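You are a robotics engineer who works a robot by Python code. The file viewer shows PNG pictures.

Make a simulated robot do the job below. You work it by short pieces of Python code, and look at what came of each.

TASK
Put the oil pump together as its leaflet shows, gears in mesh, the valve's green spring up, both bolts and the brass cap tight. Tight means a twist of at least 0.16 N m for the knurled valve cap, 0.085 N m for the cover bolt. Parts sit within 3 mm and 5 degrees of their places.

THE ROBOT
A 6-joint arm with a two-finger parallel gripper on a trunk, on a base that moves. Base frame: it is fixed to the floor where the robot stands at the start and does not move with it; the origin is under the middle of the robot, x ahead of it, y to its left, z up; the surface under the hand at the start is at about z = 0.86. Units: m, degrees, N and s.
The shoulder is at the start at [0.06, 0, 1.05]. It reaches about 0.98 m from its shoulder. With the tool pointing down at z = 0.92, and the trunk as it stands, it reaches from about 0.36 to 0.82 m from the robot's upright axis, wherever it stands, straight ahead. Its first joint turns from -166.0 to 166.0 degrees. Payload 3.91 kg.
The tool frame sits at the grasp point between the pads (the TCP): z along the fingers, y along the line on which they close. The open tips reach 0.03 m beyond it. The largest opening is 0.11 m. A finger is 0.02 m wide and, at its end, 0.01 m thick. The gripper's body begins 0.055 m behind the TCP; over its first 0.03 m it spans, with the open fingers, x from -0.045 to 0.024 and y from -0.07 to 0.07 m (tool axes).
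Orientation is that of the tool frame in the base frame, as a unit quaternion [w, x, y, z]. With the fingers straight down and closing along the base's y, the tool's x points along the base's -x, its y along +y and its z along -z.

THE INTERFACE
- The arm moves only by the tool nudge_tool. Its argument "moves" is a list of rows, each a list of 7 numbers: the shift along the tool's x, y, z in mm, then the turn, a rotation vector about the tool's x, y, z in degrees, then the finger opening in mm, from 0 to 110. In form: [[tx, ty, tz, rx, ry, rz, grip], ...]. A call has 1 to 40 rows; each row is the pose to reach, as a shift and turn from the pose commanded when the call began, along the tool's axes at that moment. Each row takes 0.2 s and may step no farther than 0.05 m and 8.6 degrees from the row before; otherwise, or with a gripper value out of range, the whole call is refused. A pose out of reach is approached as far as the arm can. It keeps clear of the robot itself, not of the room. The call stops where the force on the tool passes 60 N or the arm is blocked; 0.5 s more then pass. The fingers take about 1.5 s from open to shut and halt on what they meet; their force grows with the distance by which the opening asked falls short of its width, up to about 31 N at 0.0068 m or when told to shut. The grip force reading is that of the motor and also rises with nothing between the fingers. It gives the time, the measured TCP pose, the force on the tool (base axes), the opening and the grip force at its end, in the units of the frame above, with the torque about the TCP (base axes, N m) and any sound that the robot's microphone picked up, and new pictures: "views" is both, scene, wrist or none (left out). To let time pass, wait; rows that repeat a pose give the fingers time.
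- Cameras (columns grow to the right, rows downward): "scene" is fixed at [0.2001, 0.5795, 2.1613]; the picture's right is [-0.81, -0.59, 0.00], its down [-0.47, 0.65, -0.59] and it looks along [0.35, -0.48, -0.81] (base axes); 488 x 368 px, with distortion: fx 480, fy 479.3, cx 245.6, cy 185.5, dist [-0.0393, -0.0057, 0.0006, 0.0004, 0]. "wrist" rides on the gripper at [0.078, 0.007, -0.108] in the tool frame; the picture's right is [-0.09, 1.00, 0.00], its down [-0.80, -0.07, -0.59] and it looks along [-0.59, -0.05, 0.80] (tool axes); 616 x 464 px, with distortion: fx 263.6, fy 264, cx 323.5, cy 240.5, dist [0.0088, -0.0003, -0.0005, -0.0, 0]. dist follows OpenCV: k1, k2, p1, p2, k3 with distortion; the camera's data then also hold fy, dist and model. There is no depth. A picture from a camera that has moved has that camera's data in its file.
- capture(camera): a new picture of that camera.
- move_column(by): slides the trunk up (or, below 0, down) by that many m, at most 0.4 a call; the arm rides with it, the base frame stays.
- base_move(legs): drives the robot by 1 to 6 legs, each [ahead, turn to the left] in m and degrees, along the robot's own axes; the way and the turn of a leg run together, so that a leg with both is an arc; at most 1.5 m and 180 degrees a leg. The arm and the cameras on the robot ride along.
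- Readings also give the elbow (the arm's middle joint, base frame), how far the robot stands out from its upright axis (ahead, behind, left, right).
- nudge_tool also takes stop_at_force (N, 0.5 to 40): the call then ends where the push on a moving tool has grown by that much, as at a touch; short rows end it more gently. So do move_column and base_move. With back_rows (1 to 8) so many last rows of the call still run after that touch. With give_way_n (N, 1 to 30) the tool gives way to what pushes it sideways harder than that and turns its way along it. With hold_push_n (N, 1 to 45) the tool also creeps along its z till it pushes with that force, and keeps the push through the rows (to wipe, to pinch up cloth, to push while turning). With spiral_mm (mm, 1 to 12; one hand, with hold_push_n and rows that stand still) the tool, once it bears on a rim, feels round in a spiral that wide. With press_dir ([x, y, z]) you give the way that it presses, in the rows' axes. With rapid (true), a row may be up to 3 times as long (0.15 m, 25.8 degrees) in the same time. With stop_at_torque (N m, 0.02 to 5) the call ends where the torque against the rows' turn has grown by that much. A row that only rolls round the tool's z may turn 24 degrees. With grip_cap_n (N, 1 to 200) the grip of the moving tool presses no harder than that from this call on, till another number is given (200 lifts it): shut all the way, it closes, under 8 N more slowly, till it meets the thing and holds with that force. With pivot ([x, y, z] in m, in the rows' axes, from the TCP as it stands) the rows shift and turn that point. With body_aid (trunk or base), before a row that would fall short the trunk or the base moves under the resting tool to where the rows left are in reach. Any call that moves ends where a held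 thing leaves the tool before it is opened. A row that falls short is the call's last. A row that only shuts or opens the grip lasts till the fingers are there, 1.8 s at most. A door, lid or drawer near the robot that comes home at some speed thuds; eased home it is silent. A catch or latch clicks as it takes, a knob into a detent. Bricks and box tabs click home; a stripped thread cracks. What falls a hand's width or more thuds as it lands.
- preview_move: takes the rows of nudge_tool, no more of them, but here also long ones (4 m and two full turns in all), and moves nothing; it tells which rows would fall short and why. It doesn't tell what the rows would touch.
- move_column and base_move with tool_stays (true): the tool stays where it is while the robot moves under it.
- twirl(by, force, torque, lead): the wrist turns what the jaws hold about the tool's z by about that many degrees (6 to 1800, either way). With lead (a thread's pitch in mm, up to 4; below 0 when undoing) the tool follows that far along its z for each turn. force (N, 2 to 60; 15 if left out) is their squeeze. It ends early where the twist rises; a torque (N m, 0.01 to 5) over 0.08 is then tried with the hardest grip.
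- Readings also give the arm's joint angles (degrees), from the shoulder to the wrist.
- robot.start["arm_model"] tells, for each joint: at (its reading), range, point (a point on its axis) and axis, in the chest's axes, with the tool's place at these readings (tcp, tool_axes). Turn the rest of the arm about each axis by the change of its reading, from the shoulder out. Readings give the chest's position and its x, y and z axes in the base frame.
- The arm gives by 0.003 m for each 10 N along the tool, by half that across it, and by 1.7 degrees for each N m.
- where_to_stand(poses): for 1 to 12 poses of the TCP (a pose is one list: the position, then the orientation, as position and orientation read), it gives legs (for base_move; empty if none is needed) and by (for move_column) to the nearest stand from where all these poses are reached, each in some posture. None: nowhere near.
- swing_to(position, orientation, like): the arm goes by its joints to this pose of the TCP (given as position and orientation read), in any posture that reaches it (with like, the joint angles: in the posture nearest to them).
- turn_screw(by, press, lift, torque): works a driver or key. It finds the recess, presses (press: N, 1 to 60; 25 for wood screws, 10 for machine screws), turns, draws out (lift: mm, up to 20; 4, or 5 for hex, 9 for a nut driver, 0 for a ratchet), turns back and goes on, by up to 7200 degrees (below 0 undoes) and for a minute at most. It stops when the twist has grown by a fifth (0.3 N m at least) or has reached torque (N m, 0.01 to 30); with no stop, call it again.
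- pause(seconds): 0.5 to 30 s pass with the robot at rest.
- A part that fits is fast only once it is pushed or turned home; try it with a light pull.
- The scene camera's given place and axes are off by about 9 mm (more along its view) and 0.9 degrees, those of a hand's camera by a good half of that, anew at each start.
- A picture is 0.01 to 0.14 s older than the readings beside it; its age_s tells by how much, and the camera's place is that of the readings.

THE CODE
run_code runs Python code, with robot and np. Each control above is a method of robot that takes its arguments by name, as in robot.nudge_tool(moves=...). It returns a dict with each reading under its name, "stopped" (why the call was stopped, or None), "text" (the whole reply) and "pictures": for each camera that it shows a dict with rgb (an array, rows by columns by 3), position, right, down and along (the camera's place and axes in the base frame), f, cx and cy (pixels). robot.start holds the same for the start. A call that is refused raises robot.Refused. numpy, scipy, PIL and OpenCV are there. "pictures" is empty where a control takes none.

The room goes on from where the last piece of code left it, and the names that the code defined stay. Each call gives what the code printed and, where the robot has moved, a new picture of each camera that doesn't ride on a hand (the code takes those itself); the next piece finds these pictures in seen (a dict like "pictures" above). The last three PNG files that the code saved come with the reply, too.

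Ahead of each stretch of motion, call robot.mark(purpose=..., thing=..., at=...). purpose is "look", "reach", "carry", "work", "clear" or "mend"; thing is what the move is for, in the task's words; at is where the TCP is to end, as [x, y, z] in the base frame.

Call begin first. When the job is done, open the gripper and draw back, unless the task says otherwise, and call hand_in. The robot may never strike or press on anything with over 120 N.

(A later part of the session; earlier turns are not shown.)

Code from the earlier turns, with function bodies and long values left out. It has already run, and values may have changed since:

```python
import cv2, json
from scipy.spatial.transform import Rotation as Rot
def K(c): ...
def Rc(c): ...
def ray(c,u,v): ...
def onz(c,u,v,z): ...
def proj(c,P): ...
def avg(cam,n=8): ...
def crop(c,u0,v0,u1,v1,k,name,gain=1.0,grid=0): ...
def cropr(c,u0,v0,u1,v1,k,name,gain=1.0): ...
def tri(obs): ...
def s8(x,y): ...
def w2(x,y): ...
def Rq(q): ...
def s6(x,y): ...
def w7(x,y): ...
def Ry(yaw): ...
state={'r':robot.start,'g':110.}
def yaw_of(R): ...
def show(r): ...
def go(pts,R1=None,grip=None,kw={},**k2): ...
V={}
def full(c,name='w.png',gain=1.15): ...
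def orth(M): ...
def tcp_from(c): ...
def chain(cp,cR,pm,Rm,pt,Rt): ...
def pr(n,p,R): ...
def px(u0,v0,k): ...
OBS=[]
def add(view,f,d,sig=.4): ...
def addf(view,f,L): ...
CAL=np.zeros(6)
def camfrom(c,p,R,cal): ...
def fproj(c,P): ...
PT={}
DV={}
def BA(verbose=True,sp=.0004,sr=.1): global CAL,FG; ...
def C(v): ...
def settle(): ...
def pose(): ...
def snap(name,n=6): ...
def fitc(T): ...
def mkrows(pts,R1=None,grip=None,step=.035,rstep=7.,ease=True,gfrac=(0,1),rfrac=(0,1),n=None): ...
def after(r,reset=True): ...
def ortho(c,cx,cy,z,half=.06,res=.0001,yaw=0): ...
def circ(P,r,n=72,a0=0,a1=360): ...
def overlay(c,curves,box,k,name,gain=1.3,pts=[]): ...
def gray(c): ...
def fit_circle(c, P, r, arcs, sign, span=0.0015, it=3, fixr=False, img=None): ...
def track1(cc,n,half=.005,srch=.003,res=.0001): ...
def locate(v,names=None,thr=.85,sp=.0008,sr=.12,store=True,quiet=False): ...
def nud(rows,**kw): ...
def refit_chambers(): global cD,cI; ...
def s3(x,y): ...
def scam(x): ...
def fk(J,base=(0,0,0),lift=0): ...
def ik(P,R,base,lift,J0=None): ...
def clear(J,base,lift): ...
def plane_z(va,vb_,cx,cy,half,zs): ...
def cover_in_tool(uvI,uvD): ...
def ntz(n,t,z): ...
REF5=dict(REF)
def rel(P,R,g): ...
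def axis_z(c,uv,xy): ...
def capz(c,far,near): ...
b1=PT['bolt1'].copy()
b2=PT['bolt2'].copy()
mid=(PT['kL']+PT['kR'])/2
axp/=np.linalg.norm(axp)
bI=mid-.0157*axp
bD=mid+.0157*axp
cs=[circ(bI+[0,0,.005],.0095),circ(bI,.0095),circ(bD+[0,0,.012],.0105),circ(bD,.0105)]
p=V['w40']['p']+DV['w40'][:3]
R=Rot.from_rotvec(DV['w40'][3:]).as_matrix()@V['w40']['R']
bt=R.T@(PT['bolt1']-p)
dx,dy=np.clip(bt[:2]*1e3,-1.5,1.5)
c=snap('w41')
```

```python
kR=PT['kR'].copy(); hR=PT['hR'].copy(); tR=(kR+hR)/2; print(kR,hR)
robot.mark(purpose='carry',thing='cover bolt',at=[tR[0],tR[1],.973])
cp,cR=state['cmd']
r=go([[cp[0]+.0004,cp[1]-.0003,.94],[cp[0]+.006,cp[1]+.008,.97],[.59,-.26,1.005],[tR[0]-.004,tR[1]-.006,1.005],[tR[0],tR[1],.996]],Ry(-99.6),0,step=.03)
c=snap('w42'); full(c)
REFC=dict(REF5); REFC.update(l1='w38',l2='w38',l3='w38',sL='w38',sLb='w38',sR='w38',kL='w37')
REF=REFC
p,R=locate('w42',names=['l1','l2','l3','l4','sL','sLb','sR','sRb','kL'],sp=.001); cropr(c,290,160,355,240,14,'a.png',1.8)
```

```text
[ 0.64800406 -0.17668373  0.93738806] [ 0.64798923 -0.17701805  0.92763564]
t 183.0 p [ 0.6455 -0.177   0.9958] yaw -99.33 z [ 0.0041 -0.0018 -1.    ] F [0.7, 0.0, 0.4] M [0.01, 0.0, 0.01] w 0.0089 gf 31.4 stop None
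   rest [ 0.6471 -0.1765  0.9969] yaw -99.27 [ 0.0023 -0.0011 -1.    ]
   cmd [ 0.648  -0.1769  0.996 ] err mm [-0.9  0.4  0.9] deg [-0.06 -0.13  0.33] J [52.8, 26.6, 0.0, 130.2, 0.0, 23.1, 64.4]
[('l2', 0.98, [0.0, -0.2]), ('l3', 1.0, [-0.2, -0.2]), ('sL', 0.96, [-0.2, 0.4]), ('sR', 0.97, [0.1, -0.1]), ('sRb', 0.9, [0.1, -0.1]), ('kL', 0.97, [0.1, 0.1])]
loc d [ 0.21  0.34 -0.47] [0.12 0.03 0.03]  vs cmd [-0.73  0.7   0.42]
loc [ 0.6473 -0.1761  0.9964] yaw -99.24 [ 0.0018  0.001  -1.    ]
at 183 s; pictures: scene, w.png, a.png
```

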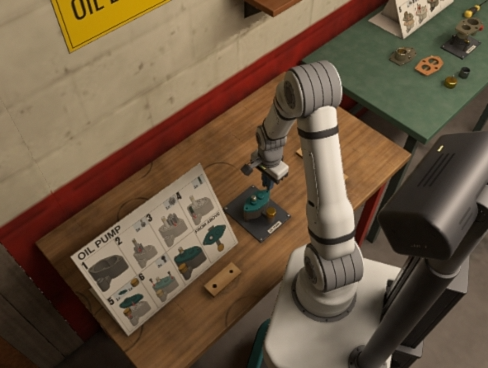

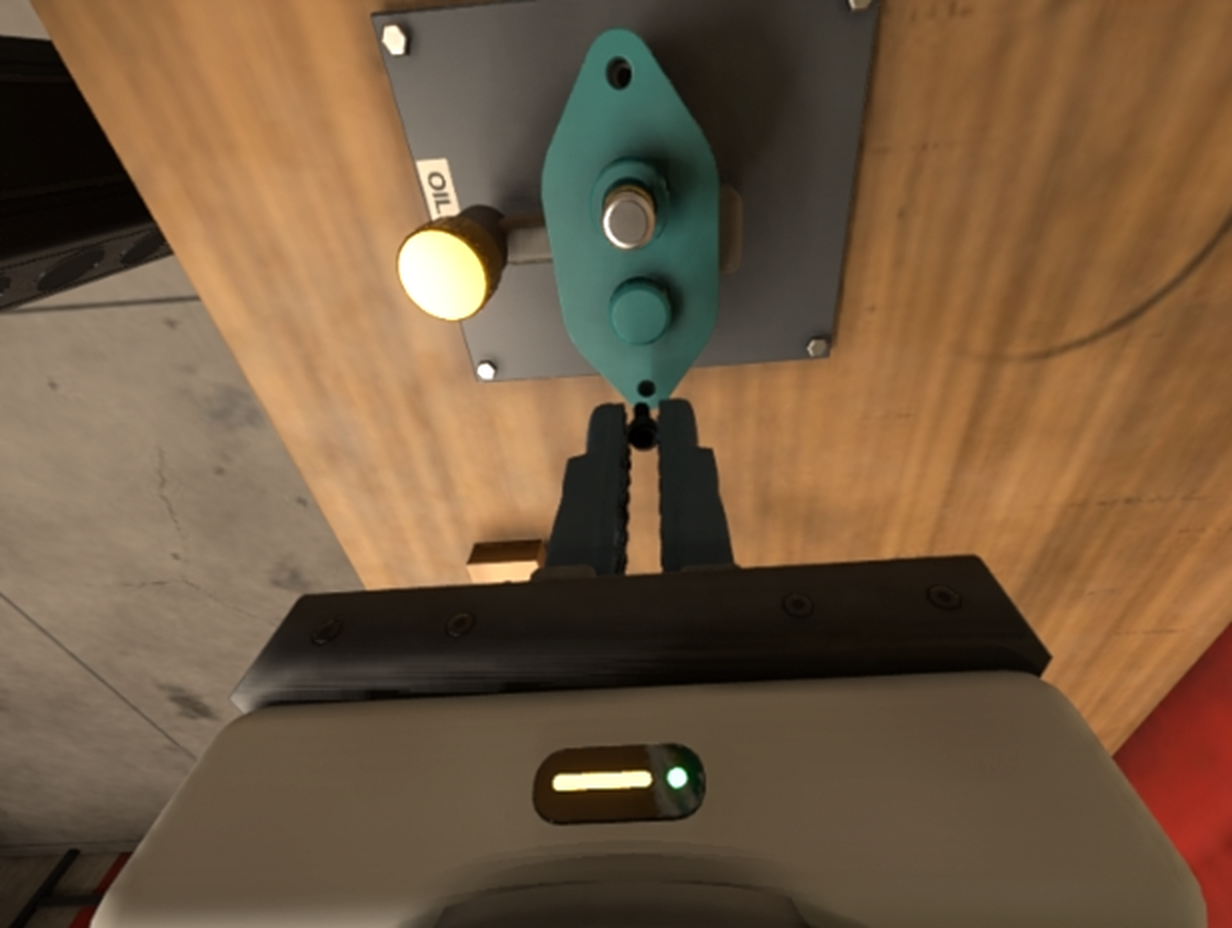

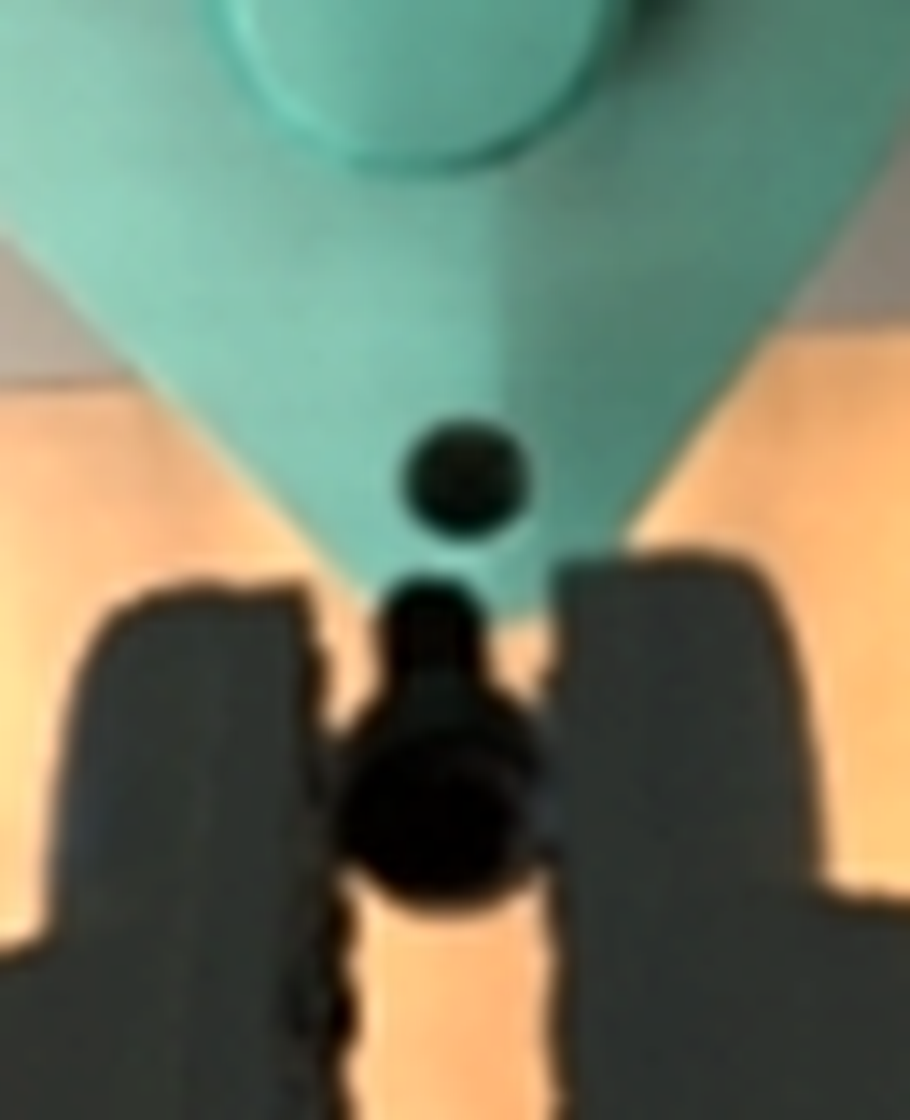

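```python
c0=camfrom(V['w42'],np.zeros(3),np.eye(3),CAL); f=px(290,160,14)
for z in (.042,.044,.046,.048): print(z,(onz(c0,*f(430,577),z)*1e3).round(2),(onz(c0,*f(378,630),z)*1e3).round(2),(onz(c0,*f(485,630),z)*1e3).round(2))
for z in (.024,.025): print('head far edge',(onz(c0,*f(448,915),z)*1e3).round(2))
add('w42',f,dict(kR=(466,480)),.25)
BA(False,sp=.0008,sr=.12)
for n in ('kL','kR','hL','hR'): print(n,PT[n].round(4))
p=V['w42']['p']+DV['w42'][:3]; R=Rot.from_rotvec(DV['w42'][3:]).as_matrix()@V['w42']['R']; print(p,'hole in tool',(R.T@(PT['kR']-p)*1e3).round(2))
cropr(V['w42'],295,20,325,55,30,'b.png',2.0)
```

```text
0.042 [ 3.15 -0.55 42.  ] [ 0.53 -3.3  42.  ] [ 0.09  1.82 42.  ]
0.044 [ 2.1  -0.66 44.  ] [-0.55 -3.45 44.  ] [-0.99  1.73 44.  ]
0.046 [ 1.05 -0.78 46.  ] [-1.63 -3.6  46.  ] [-2.08  1.65 46.  ]
0.048 [ 0.  -0.9 48. ] [-2.71 -3.75 48.  ] [-3.17  1.56 48.  ]
head far edge [-4.32 -0.25 24.  ]
head far edge [-4.97 -0.31 25.  ]
cal mm [ 7.9   1.69 -7.23] +- [0.3  0.18 1.06] deg [ 0.    0.22 -0.21] +- [0.05 0.06 0.06] fg [ 9.53  0.89 30.26] cost 87.78463268365708 847
big [('w2', 'sL', [1.0, -0.2]), ('w2', 'f1-1', [1.1, -0.5]), ('w2', 'f-1-1', [0.8, -1.0])]
kL [ 0.6633 -0.0877  0.9372]
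kR [ 0.648  -0.1767  0.9373]
hL [ 0.6631 -0.0884  0.9278]
hR [ 0.648  -0.177   0.9277]
[ 0.64715301 -0.17610789  0.99652014] hole in tool [-0.44  0.81 59.18]
at 183 s; pictures: b.png
```

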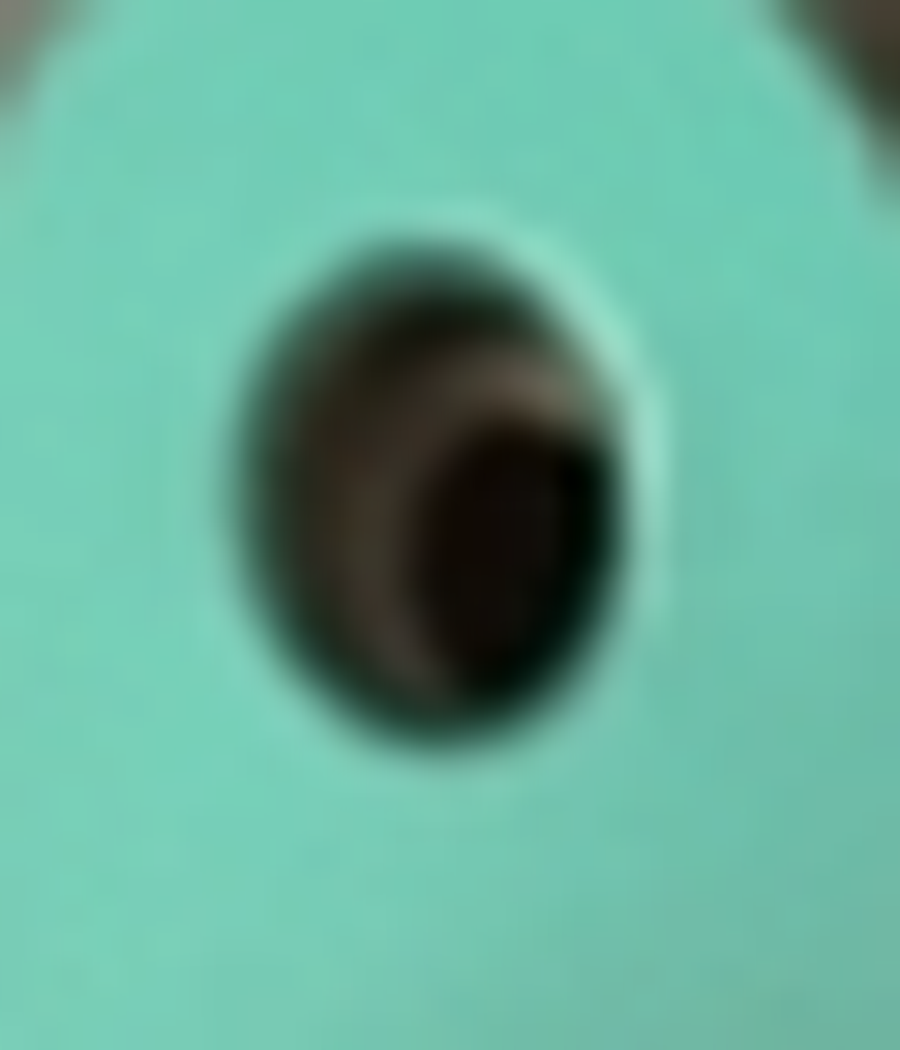

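```python
hL=PT['hL'];kL=PT['kL'];hR=PT['hR'];kR=PT['kR']
print(fit_circle(C('w5'),hL,.0026,[(0,360)],1,span=.001),fit_circle(C('w6'),hR,.0026,[(0,360)],1,span=.001),fit_circle(C('w12'),hR,.0026,[(0,360)],1,span=.001),fit_circle(C('w8'),hL,.0026,[(0,360)],1,span=.001))
print(fit_circle(C('w42'),kL,.0033,[(0,360)],1,span=.001),fit_circle(C('w42'),kR,.0033,[(0,360)],1,span=.001))
overlay(C('w42'),[circ(kL,.0033),circ(hL,.0026),circ(hL-[0,0,.012],.0026),circ(kL-[0,0,.0095],.0033)],(295,20,325,55),30,'b.png',2.5)
overlay(C('w31'),[circ(kR,.0033),circ(hR,.0026),circ(hR-[0,0,.012],.0026),circ(kR-[0,0,.0095],.0033)],(300,132,330,167),30,'a.png',3)
overlay(C('w12'),[circ(hR,.0026),circ(hR-[0,0,.012],.0026)],(303,135,333,165),30,'c.png',2.5)
```

```text
(array([ 0.66321146, -0.08832634,  0.92775066]), np.float64(0.00248453747670807), 0.069) (array([ 0.64803559, -0.17686661,  0.92769724]), np.float64(0.0024592432849848697), 0.087) (array([ 0.64806227, -0.17706289,  0.92769724]), np.float64(0.002548213963998099), 0.042) (array([ 0.66329031, -0.08841734,  0.92775066]), np.float64(0.0025682598043198857), 0.089)
(array([ 0.66309615, -0.08773231,  0.93717558]), np.float64(0.003387320906452808), 0.046) (array([ 0.64804974, -0.17673946,  0.93734645]), np.float64(0.0033133341662228756), 0.08)
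at 183 s; pictures: b.png, a.png, c.png
```

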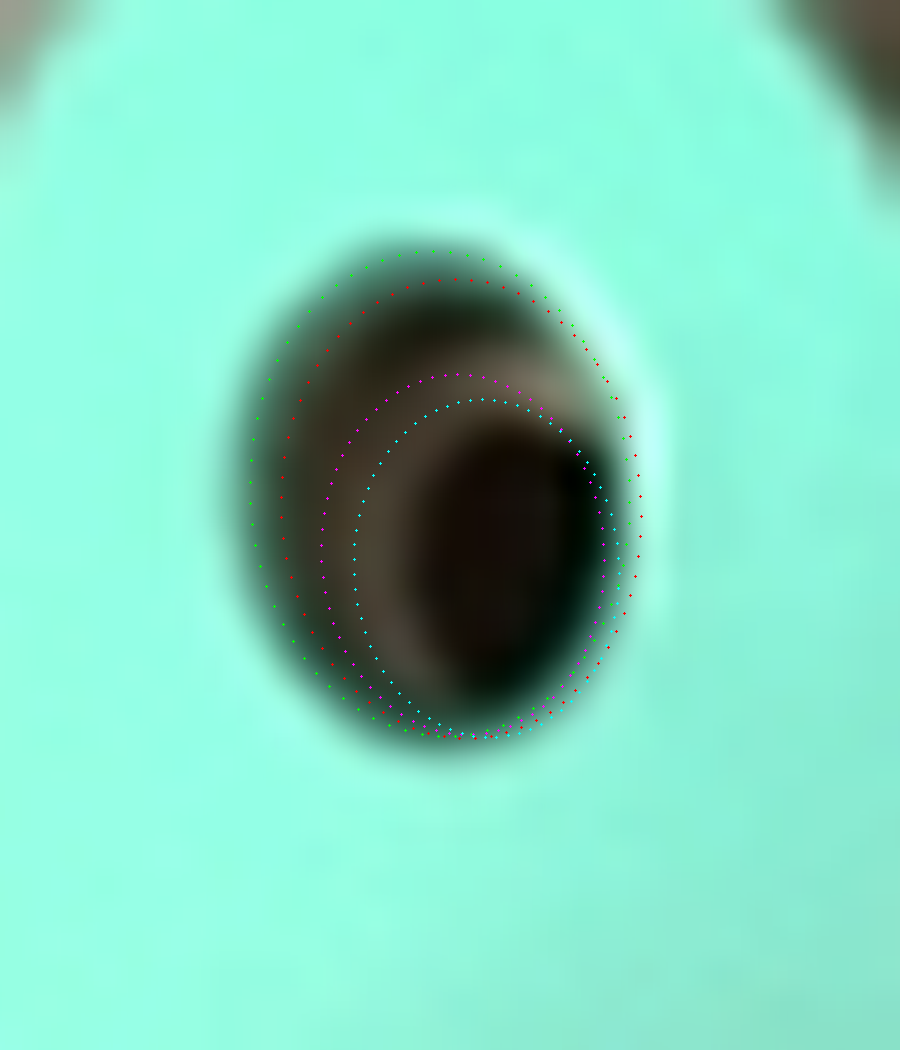

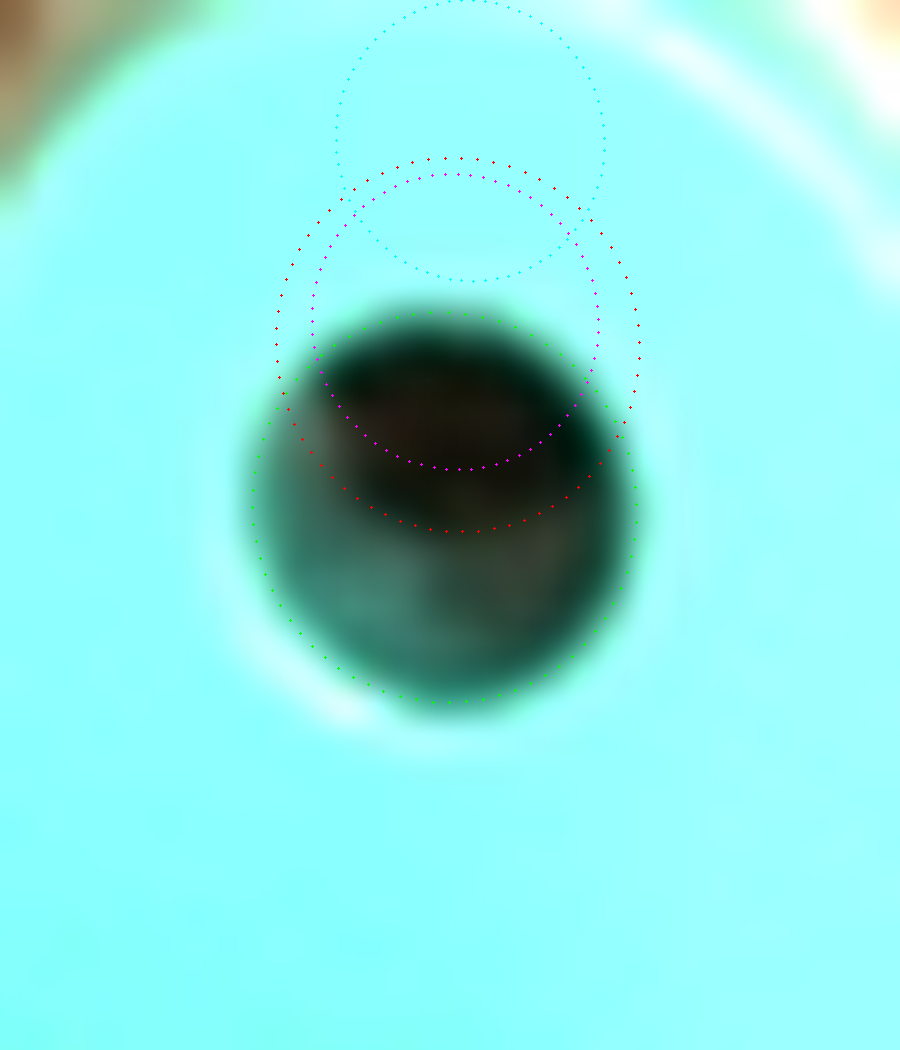

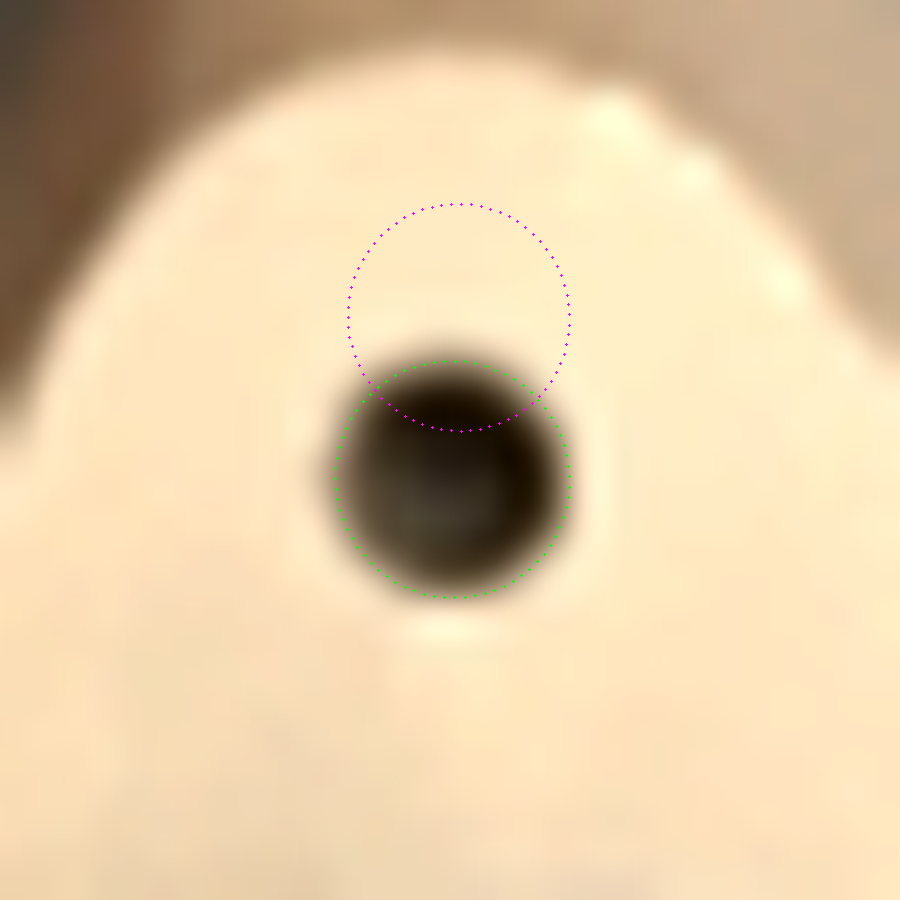

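```python
cp,cR=state['cmd']; q=cp+cR@np.array([-.0005,.0014,0]); x,y=q[:2]
r=go([[x,y,.9825]],None,0,step=.006)
c=snap('w43'); REF.update(kL='w42',sRb='w42',sR='w42',sL='w42',l2='w42',l3='w42')
p,R=locate('w43',names=['l2','l3','sL','sR','sRb','kL'],sp=.001)
tip=p+R@[0,-.0008,.0434]; print('tip',tip,'hole',PT['kR'],PT['hR'])
overlay(C('w43'),[circ(PT['kR'],.0033),circ(tip,.0025)],(302,185,342,230),24,'a.png',2.0)
```

```text
t 184.2 p [ 0.6491 -0.1769  0.9814] yaw -99.33 z [ 0.0013 -0.0015 -1.    ] F [0.2, 0.5, 0.2] M [0.02, 0.02, -0.02] w 0.0089 gf 30.6 stop None
   rest [ 0.6492 -0.1779  0.9828] yaw -99.26 [ 1.7e-03 -4.0e-04 -1.0e+00]
   cmd [ 0.6493 -0.1776  0.9825] err mm [-0.1 -0.3  0.3] deg [-0.02 -0.1   0.34] J [52.8, 28.8, 0.0, 129.7, 0.0, 21.3, 64.5]
[('l2', 1.0, [0.1, -0.2]), ('l3', 1.0, [-0.0, -0.1]), ('sL', 0.99, [-0.1, 0.3]), ('sR', 0.99, [0.1, -0.1]), ('sRb', 0.98, [0.1, 0.0]), ('kL', 0.99, [0.0, 0.0])]
loc d [ 0.22  0.19 -0.16] [ 0.04 -0.04  0.03]  vs cmd [ 0.12 -0.16  0.09]
loc [ 0.6494 -0.1777  0.9826] yaw -99.23 [ 2.4e-03  2.0e-04 -1.0e+00]
tip [ 0.6487305  -0.17759949  0.93919259] hole [ 0.64802139 -0.1766705   0.93734645] [ 0.64797013 -0.17704854  0.92769724]
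at 184 s; pictures: scene, a.png
```

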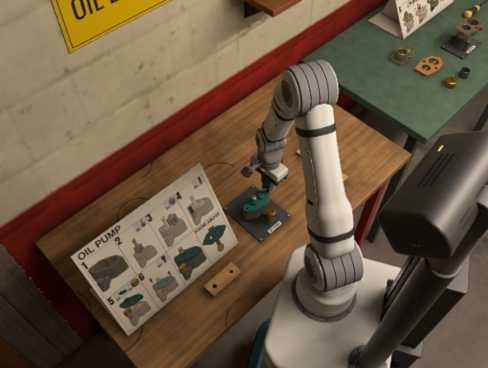

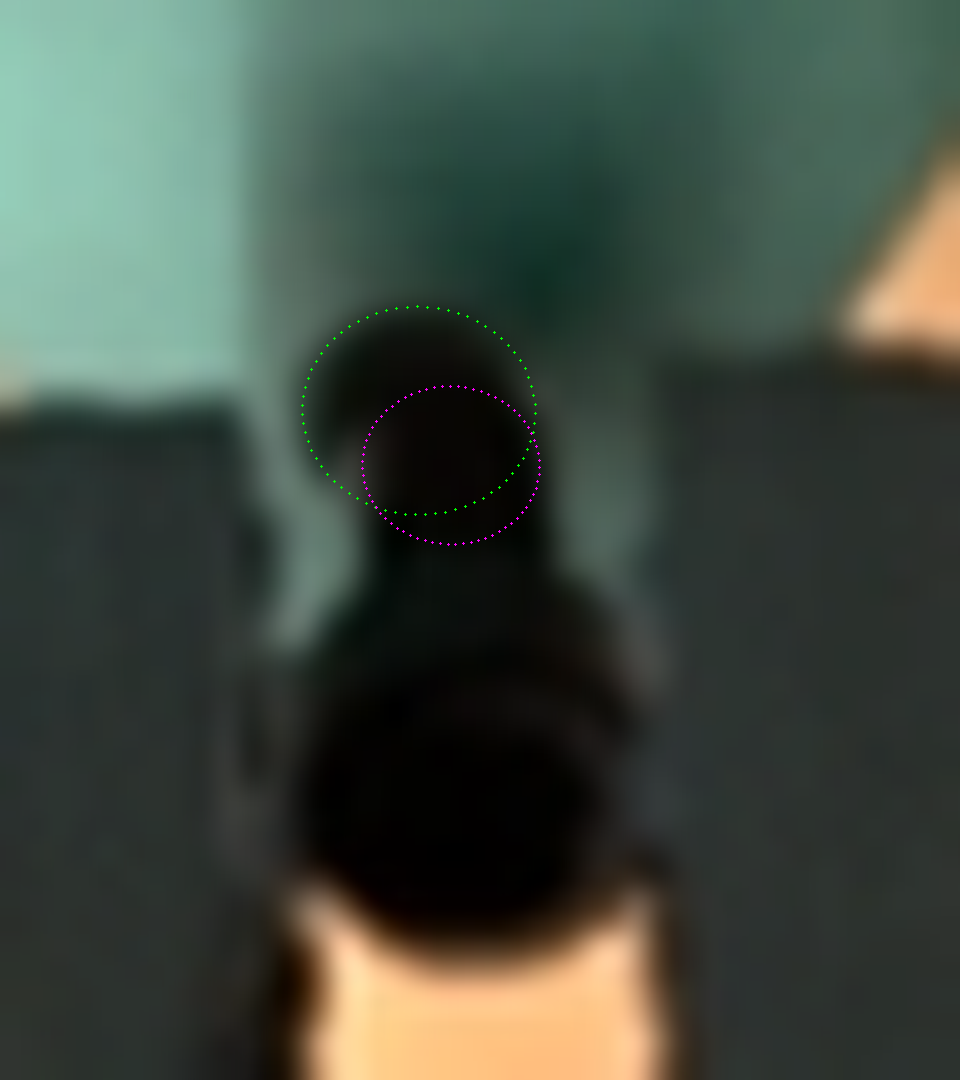

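```python
x,y=x-.0008,y+.0008
rows=[]
for i,z in enumerate([.982,.9812,.980,.9785,.977,.9755,.974,.9728,.9716,.9704,.9692,.968]): rows+=mkrows([[x-.0003*min(1,max(0,i-3)/4),y,z]],None,0,n=1)
r=nud(rows,stop_at_force=3.5)
c=snap('w44'); p,R=locate('w44',names=['l2','l3','sL','sR','sRb','kL'],sp=.001)
tip=p+R@[0,-.0008,.0434]; print('tip',tip,'hole',PT['kR'],PT['hR'])
overlay(C('w44'),[circ(PT['kR'],.0033),circ(p+R@[0,0,.0244],.0046)],(302,185,342,230),24,'a.png',2.0)
```

```text
t 186.8 p [ 0.6483 -0.1778  0.9696] yaw -99.33 z [-2.8e-03  2.0e-04 -1.0e+00] F [-2.3, -3.2, -3.2] M [-0.02, -0.01, 0.01] w 0.0088 gf 30.9 stop stopped in row 11: the force on the tool changed by as much as was asked; the commanded pose now lies on the row's line, as far along as the tool got
   rest [ 0.6483 -0.1771  0.9721] yaw -99.29 [-7.e-04  2.e-04 -1.e+00]
    ["stopped in row 11: the force on the tool changed by as much as was asked; the commanded pose now lies on the row's line, as far along as the tool got"]
   cmd [ 0.6482 -0.1768  0.9708] err mm [ 0.1 -0.4  1.2] deg [0.01 0.04 0.31] J [52.7, 30.3, 0.0, 129.8, -0.4, 19.9, 65.0]
[('l2', 1.0, [0.0, -0.1]), ('l3', 1.0, [-0.1, -0.1]), ('sL', 0.99, [-0.1, 0.3]), ('sR', 0.99, [0.0, -0.2]), ('sRb', 0.97, [0.0, 0.1]), ('kL', 0.99, [0.1, -0.1])]
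loc d [-0.22 -0.19 -0.14] [-0.02 -0.01  0.01]  vs cmd [-0.12 -0.56  1.09]
loc [ 0.6481 -0.1773  0.9719] yaw -99.28 [-6.e-04 -2.e-04 -1.e+00]
tip [ 0.64725893 -0.17722035  0.92851733] hole [ 0.64802139 -0.1766705   0.93734645] [ 0.64797013 -0.17704854  0.92769724]
at 187 s; pictures: scene, a.png
```

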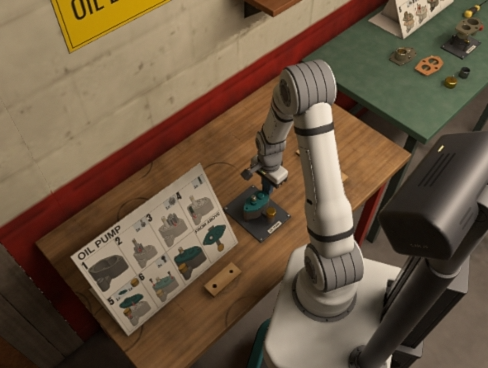

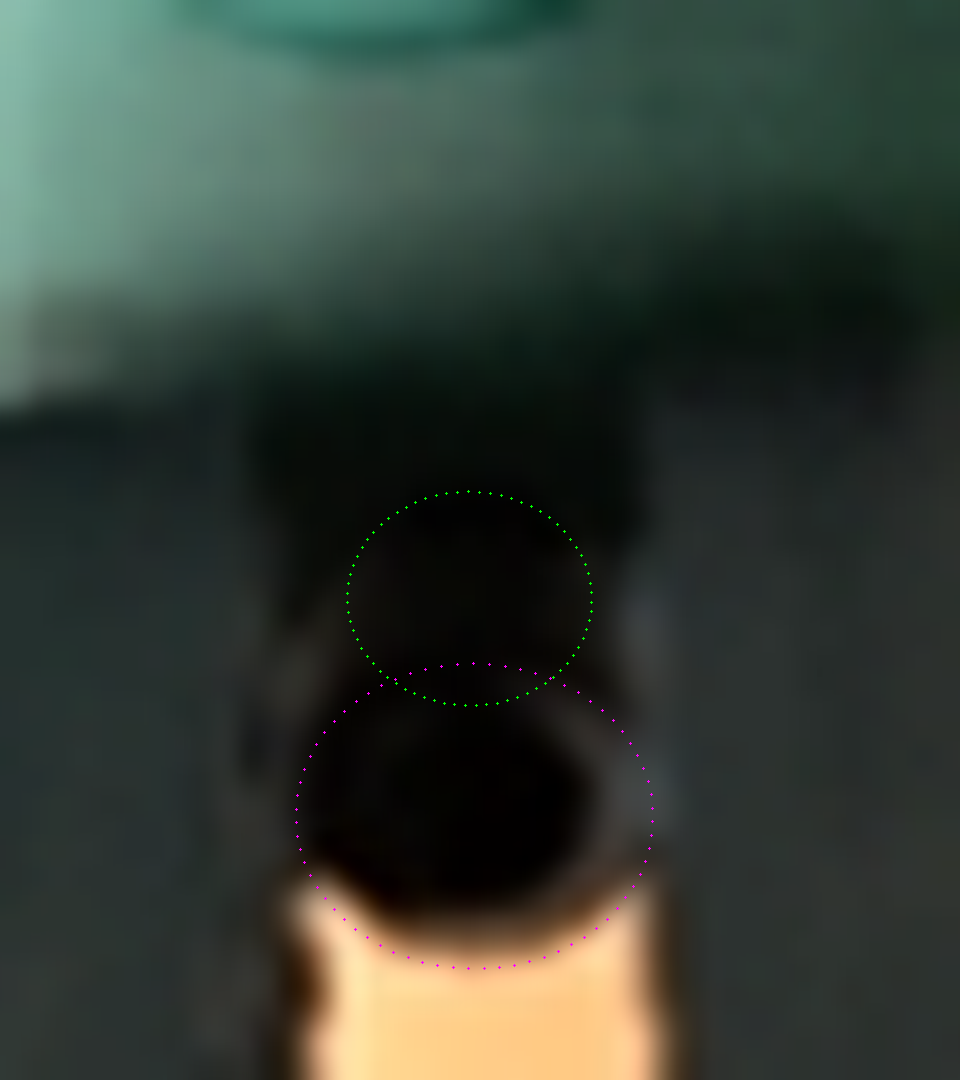

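```python
def row(P,yaw,g):
    p0,R0=state['cmd']; return [float(v) for v in list(R0.T@(np.array(P)-p0)*1000)+list(Rot.from_matrix(R0.T@Ry(yaw)).as_rotvec(degrees=True))+[g]]
def turn_rows(xy,z0,z1,y0,y1,g):
    n=int(np.ceil(abs(y1-y0)/23.5)); return [row([*xy,z0+(z1-z0)*(i+1)/n],y0+(y1-y0)*(i+1)/n,g) for i in range(n)]
B=dict(xy=(.6479,-.1772),z=.9708,ya=-54.6,yb=-144.6,zmin=.9678,rolled=0.)
def strokes(n,gc=6.,go_=14.5,first=[]):
    rows=list(first)
    for i in range(n):
        dz=.0008*abs(B['ya']-B['yb'])/360; z1=max(B['z']-dz,B['zmin'])
        rows+=turn_rows(B['xy'],B['z'],z1,B['yb'],B['ya'],go_); B['z']=z1
        rows.append(row([*B['xy'],z1],B['ya'],gc))
        rows+=turn_rows(B['xy'],z1,z1,B['ya'],B['yb'],gc)
        rows.append(row([*B['xy'],z1],B['yb'],go_))
        B['rolled']+=abs(B['ya']-B['yb'])
    return rows
robot.mark(purpose='work',thing='cover bolt',at=[.648,-.177,.969])
first=[row([*B['xy'],B['z']],-107.6,0)]+turn_rows(B['xy'],B['z'],B['z'],-107.6,B['yb'],0)+[row([*B['xy'],B['z']],B['yb'],14.5)]
B['rolled']=45
rows=strokes(3,first=first); print(len(rows))
try:
    r=nud(rows)
    c=snap('w45'); full(c); cropr(c,295,185,350,240,18,'a.png',2.2)
except robot.Refused as e: print(e)
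```

```text
34
t 196.2 p [ 0.6491 -0.1768  0.9727] yaw -144.62 z [ 0.0038  0.0012 -1.    ] F [-0.2, 0.4, -0.7] M [-0.02, 0.04, 0.01] w 0.015 gf 0.1 stop None
   rest [ 0.6489 -0.1775  0.9731] yaw -144.54 [ 0.0041  0.0016 -1.    ]
   cmd [ 0.6479 -0.1772  0.9702] err mm [ 1.  -0.3  2.9] deg [ 0.09 -0.24  0.05] J [52.9, 30.1, 0.0, 129.7, 0.6, 20.1, 109.2]
at 196 s; pictures: scene, w.png, a.png
```

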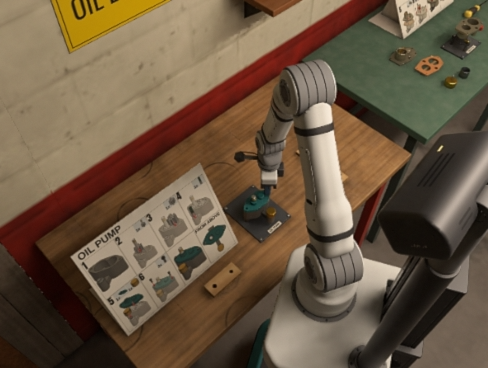

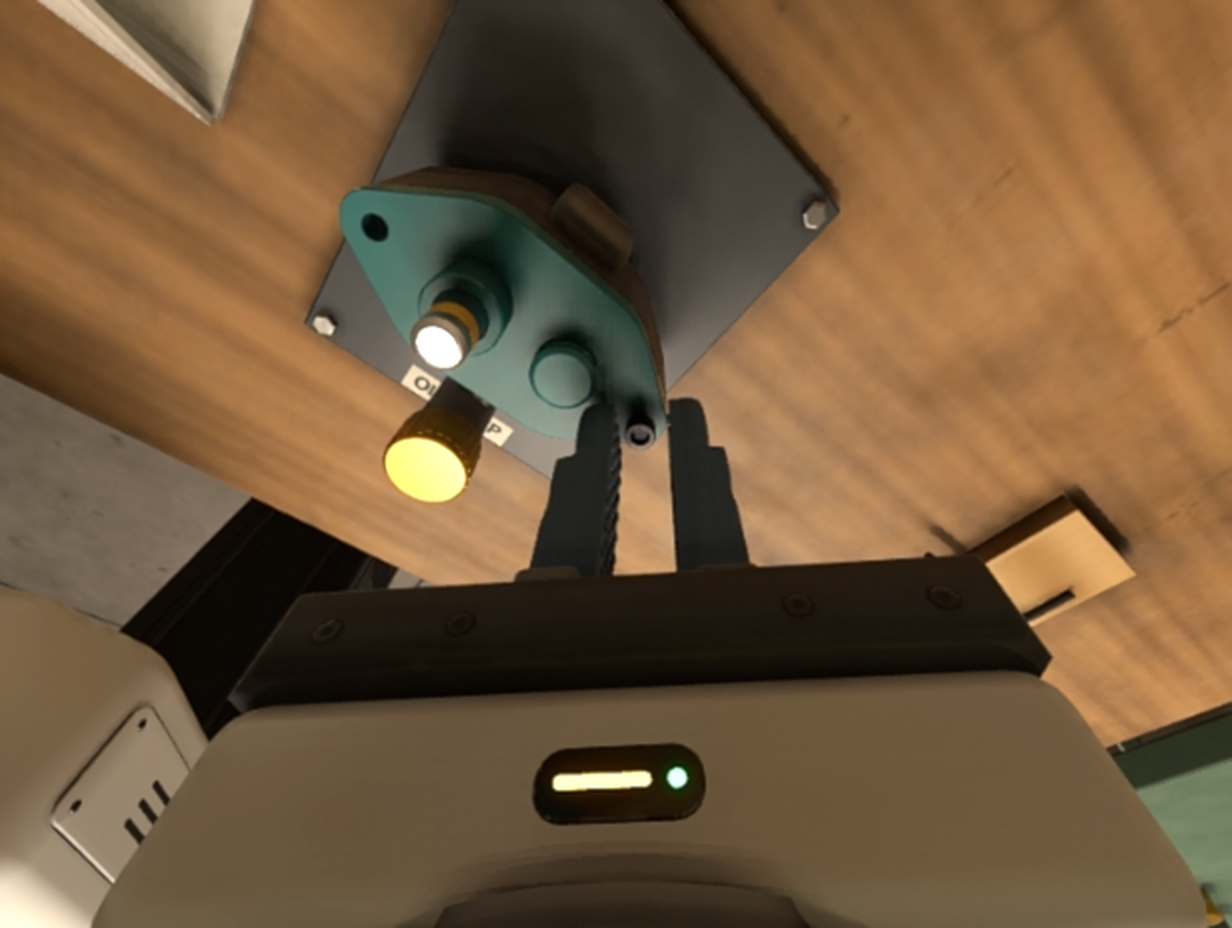

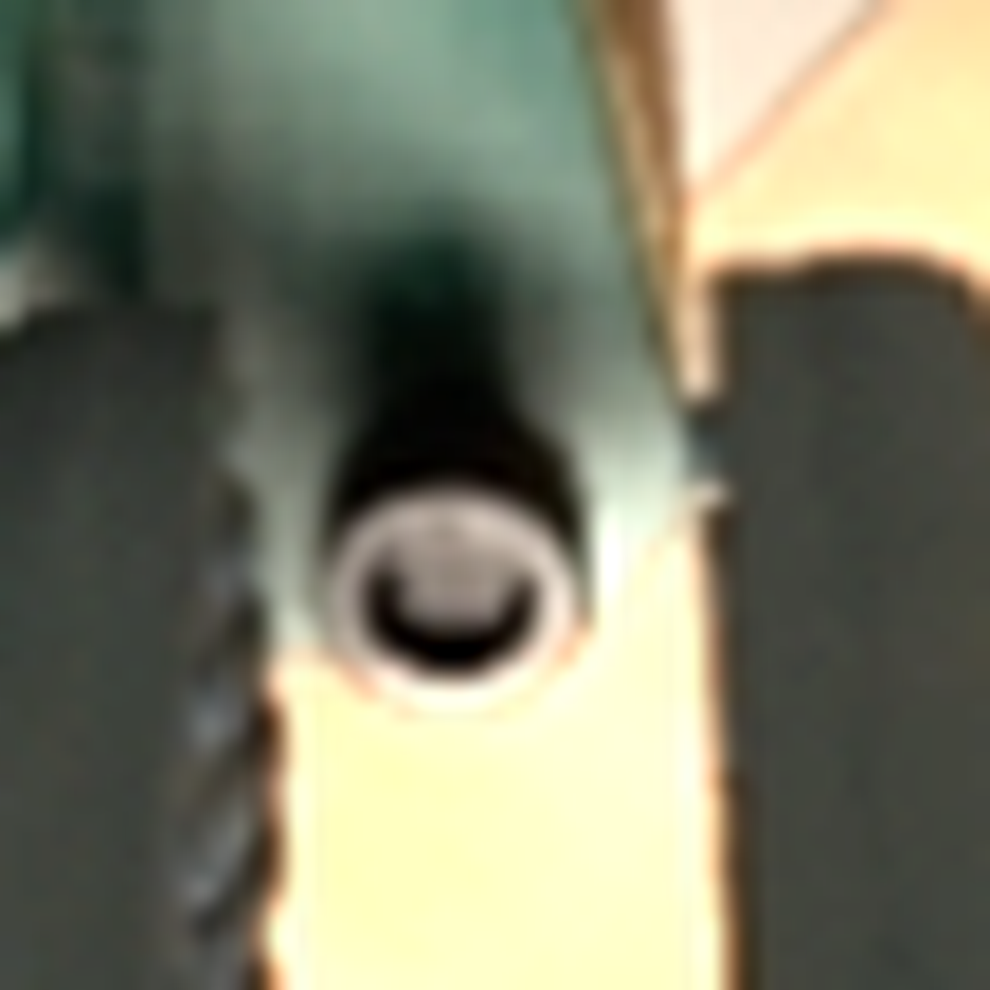

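```python
p,R=locate('w45',names=['l1','l2','l3','l4','sL','sRb','kL'],sp=.001,thr=.8)
f=px(295,185,18); h=axis_z(C('w45'),f(453,600),PT['hR']); print('head top',h,'in tool',(R.T@(h-p)*1e3).round(2))
print('at snap',axis_z(C('w44'),px(302,185,24)(470,800),PT['hR']))
cropr(V['w45'],305,205,335,232,32,'a.png',1.2)
cropr(V['w45'],160,70,340,230,7,'b.png',1.8)
```

```text
[('l1', 0.98, [-0.1, 0.0]), ('l2', 0.99, [-0.1, -0.0]), ('l3', 0.98, [-0.1, 0.1]), ('l4', 1.0, [0.0, 0.0]), ('sL', 0.98, [0.2, 0.2]), ('sRb', 0.96, [0.0, -0.1]), ('kL', 0.98, [-0.0, -0.1])]
loc d [ 0.7  -0.02  0.4 ] [-0.03  0.05  0.06]  vs cmd [ 1.75 -0.32  3.32]
loc [ 0.6496 -0.1775  0.9735] yaw -144.48 [ 0.0033  0.0011 -1.    ]
head top [ 0.64808233 -0.17725023  0.94605206] in tool [-1.21 -1.15 27.46]
at snap [ 0.64800513 -0.17705807  0.94702288]
at 196 s; pictures: a.png, b.png
```

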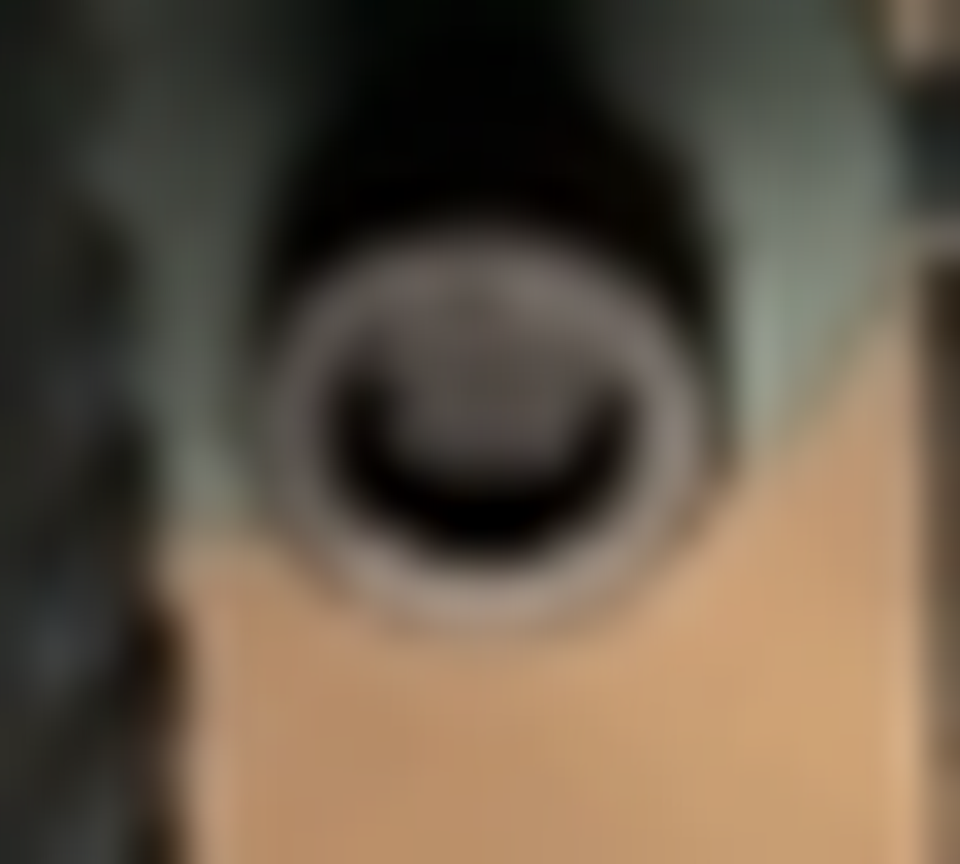

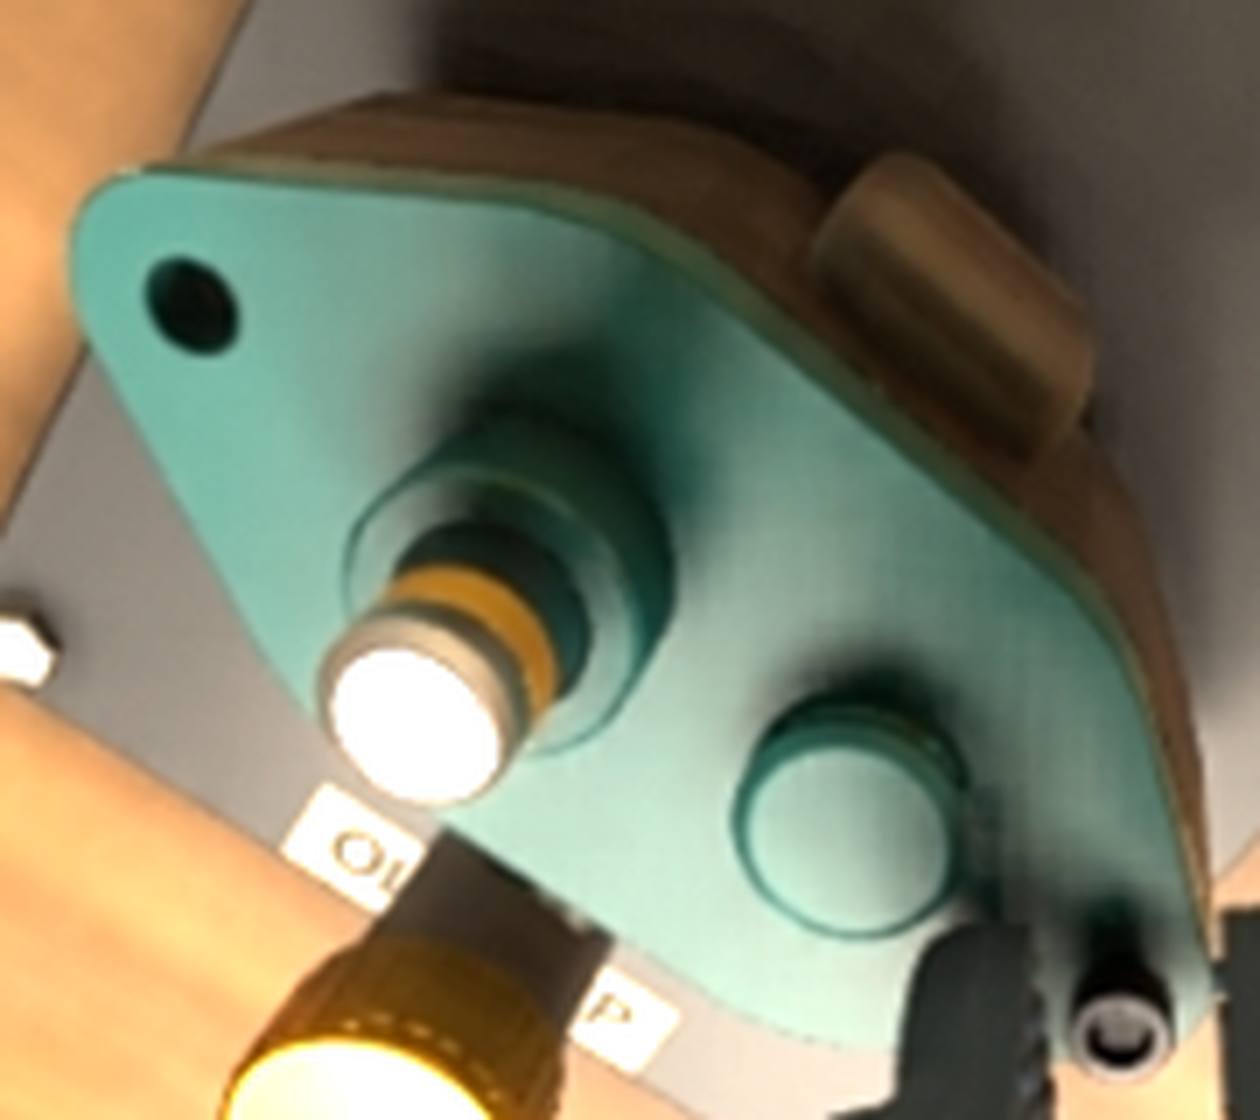

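```python
cp,cR=state['cmd']; state['cmd']=(cp+np.array([.0013,-.0002,.0028]),cR)
B['z']=.9711; B['zmin']=.9686
rows=strokes(4)
try:
    r=nud(rows)
except robot.Refused as e: print(e)
REF.update({n:'w45' for n in ['l1','l2','l3','l4','sL','sRb','kL']})
def headcheck(name,ref='w45',uv0=None,hole='hR',names=['l1','l2','l3','l4','sL','sRb','kL']):
    c=snap(name); p,R=locate(name,names=names,sp=.001,thr=.8,quiet=True)
    uv0=uv0 or px(295,185,18)(453,600)
    k=8; up=lambda im:cv2.resize(cv2.cvtColor(im['rgb'],cv2.COLOR_RGB2GRAY).astype(np.float32),None,fx=k,fy=k,interpolation=cv2.INTER_CUBIC)
    a=up(V[ref]);b=up(c); U=int(round((uv0[0]+.5)*k));W=int(round((uv0[1]+.5)*k)); h=6*k; s=7*k
    m=cv2.matchTemplate(b[W-h-s:W+h+s,U-h-s:U+h+s],a[W-h:W+h,U-h:U+h],cv2.TM_CCOEFF_NORMED); j,i=np.unravel_index(m.argmax(),m.shape)
    uv=(uv0[0]+(i-s)/k,uv0[1]+(j-s)/k); hd=axis_z(C(name),uv,PT[hole]); print('match %.2f'%m.max(),'head top',hd.round(4),'in tool',(R.T@(hd-p)*1e3).round(2),'rolled',B['rolled']); return hd,p
hd,p=headcheck('w46'); cropr(V['w46'],295,185,350,240,18,'a.png',1.6)
```

```text
row 1 steps farther than a row can; nothing moved
loc d [ 0.7  -0.02  0.4 ] [-0.03  0.05  0.06]  vs cmd [ 0.45 -0.12  0.52]
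loc [ 0.6496 -0.1775  0.9735] yaw -144.48 [ 0.0033  0.0011 -1.    ]
match 1.00 head top [ 0.6481 -0.1773  0.9461] in tool [-1.21 -1.15 27.46] rolled 675.0
at 196 s; pictures: scene, a.png
```

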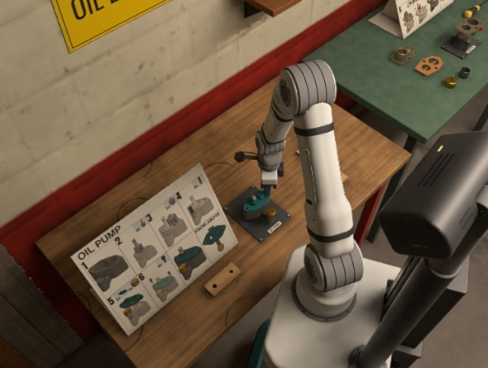

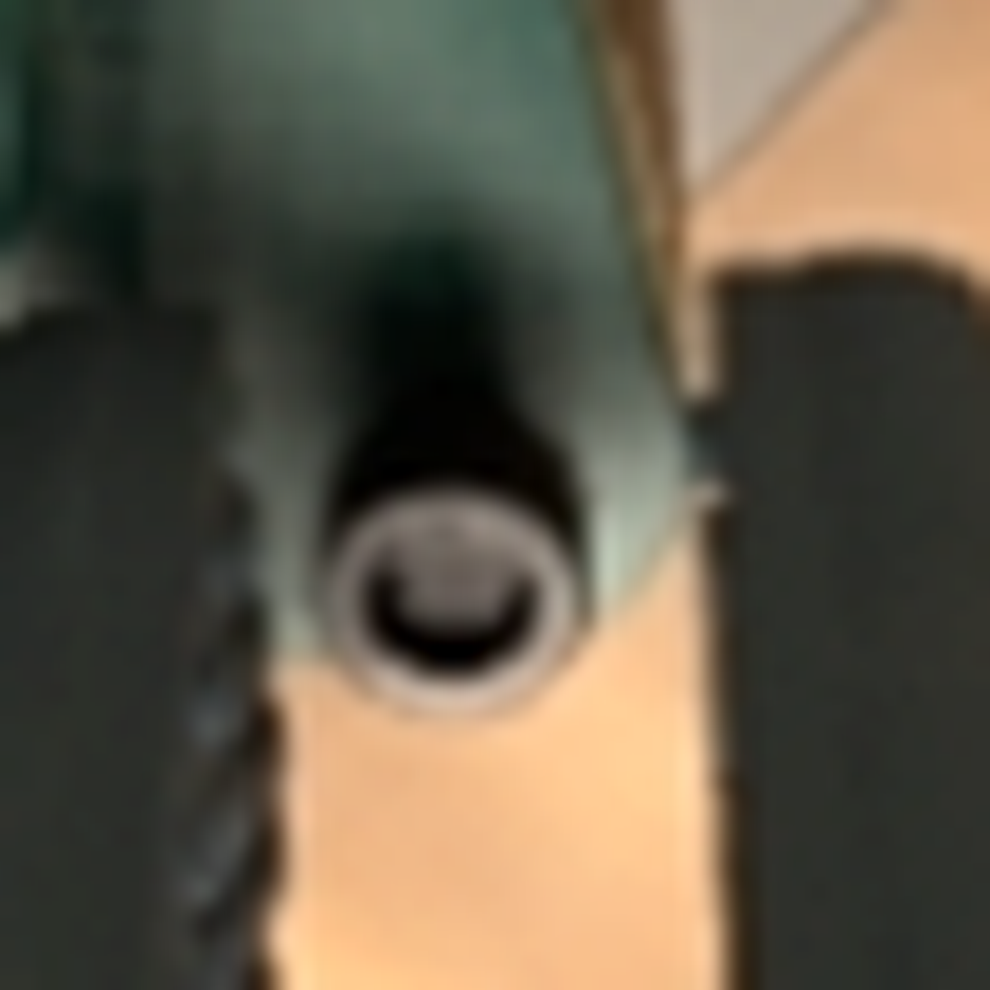

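```python
B['z']=.9711; B['rolled']=315.
def strokes(n,gc=6.,go_=14.5,lead_in=False):
    rows=[]; cur=state['cmd'][0].copy(); yw=B['yb']
    for i in range(n):
        dz=.0008*abs(B['ya']-B['yb'])/360; z1=max(B['z']-dz,B['zmin']); T=np.array([*B['xy'],z1]); y0=yw
        if i==0 and lead_in: y0=yw+8; rows.append(row(T,y0,go_)); cur=T
        m=int(np.ceil(abs(B['ya']-y0)/23.5))
        rows+=[row(cur+(T-cur)*(j+1)/m,y0+(B['ya']-y0)*(j+1)/m,go_) for j in range(m)]; cur=T; B['z']=z1
        rows.append(row(T,B['ya'],gc))
        rows+=turn_rows(B['xy'],z1,z1,B['ya'],B['yb'],gc)
        rows.append(row(T,B['yb'],go_))
        B['rolled']+=abs(B['ya']-B['yb'])
    return rows
def run(n,**k):
    keep=dict(B)
    try: return nud(strokes(n,**k))
    except robot.Refused as e:
        print(e); B.update(keep); return nud(strokes(min(n,3),lead_in=True,**k))
r=run(4)
hd,p=headcheck('w46'); cropr(V['w46'],295,185,350,240,18,'a.png',1.6)
```

```text
t 207.5 p [ 0.6493 -0.1758  0.9692] yaw -144.47 z [ 0.0012 -0.0038 -1.    ] F [0.3, -0.3, 0.8] M [0.0, -0.03, -0.02] w 0.0139 gf 0.0 stop None
   rest [ 0.6479 -0.1764  0.9713] yaw -144.54 [ 3.0e-04 -4.3e-03 -1.0e+00]
   cmd [ 0.6479 -0.1772  0.9703] err mm [0.  0.8 1. ] deg [-0.25 -0.02  0.06] J [52.6, 30.4, 0.0, 129.9, -0.8, 19.5, 110.6]
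loc d [ 0.65 -0.58 -0.56] [-0.   -0.07  0.14]  vs cmd [0.68 0.18 0.45]
loc [ 0.6486 -0.177   0.9707] yaw -144.40 [ 0.0016 -0.0044 -1.    ]
match 0.98 head top [ 0.6481 -0.1773  0.945 ] in tool [-0.51 -0.13 25.73] rolled 675.0
at 208 s; pictures: scene, a.png
```

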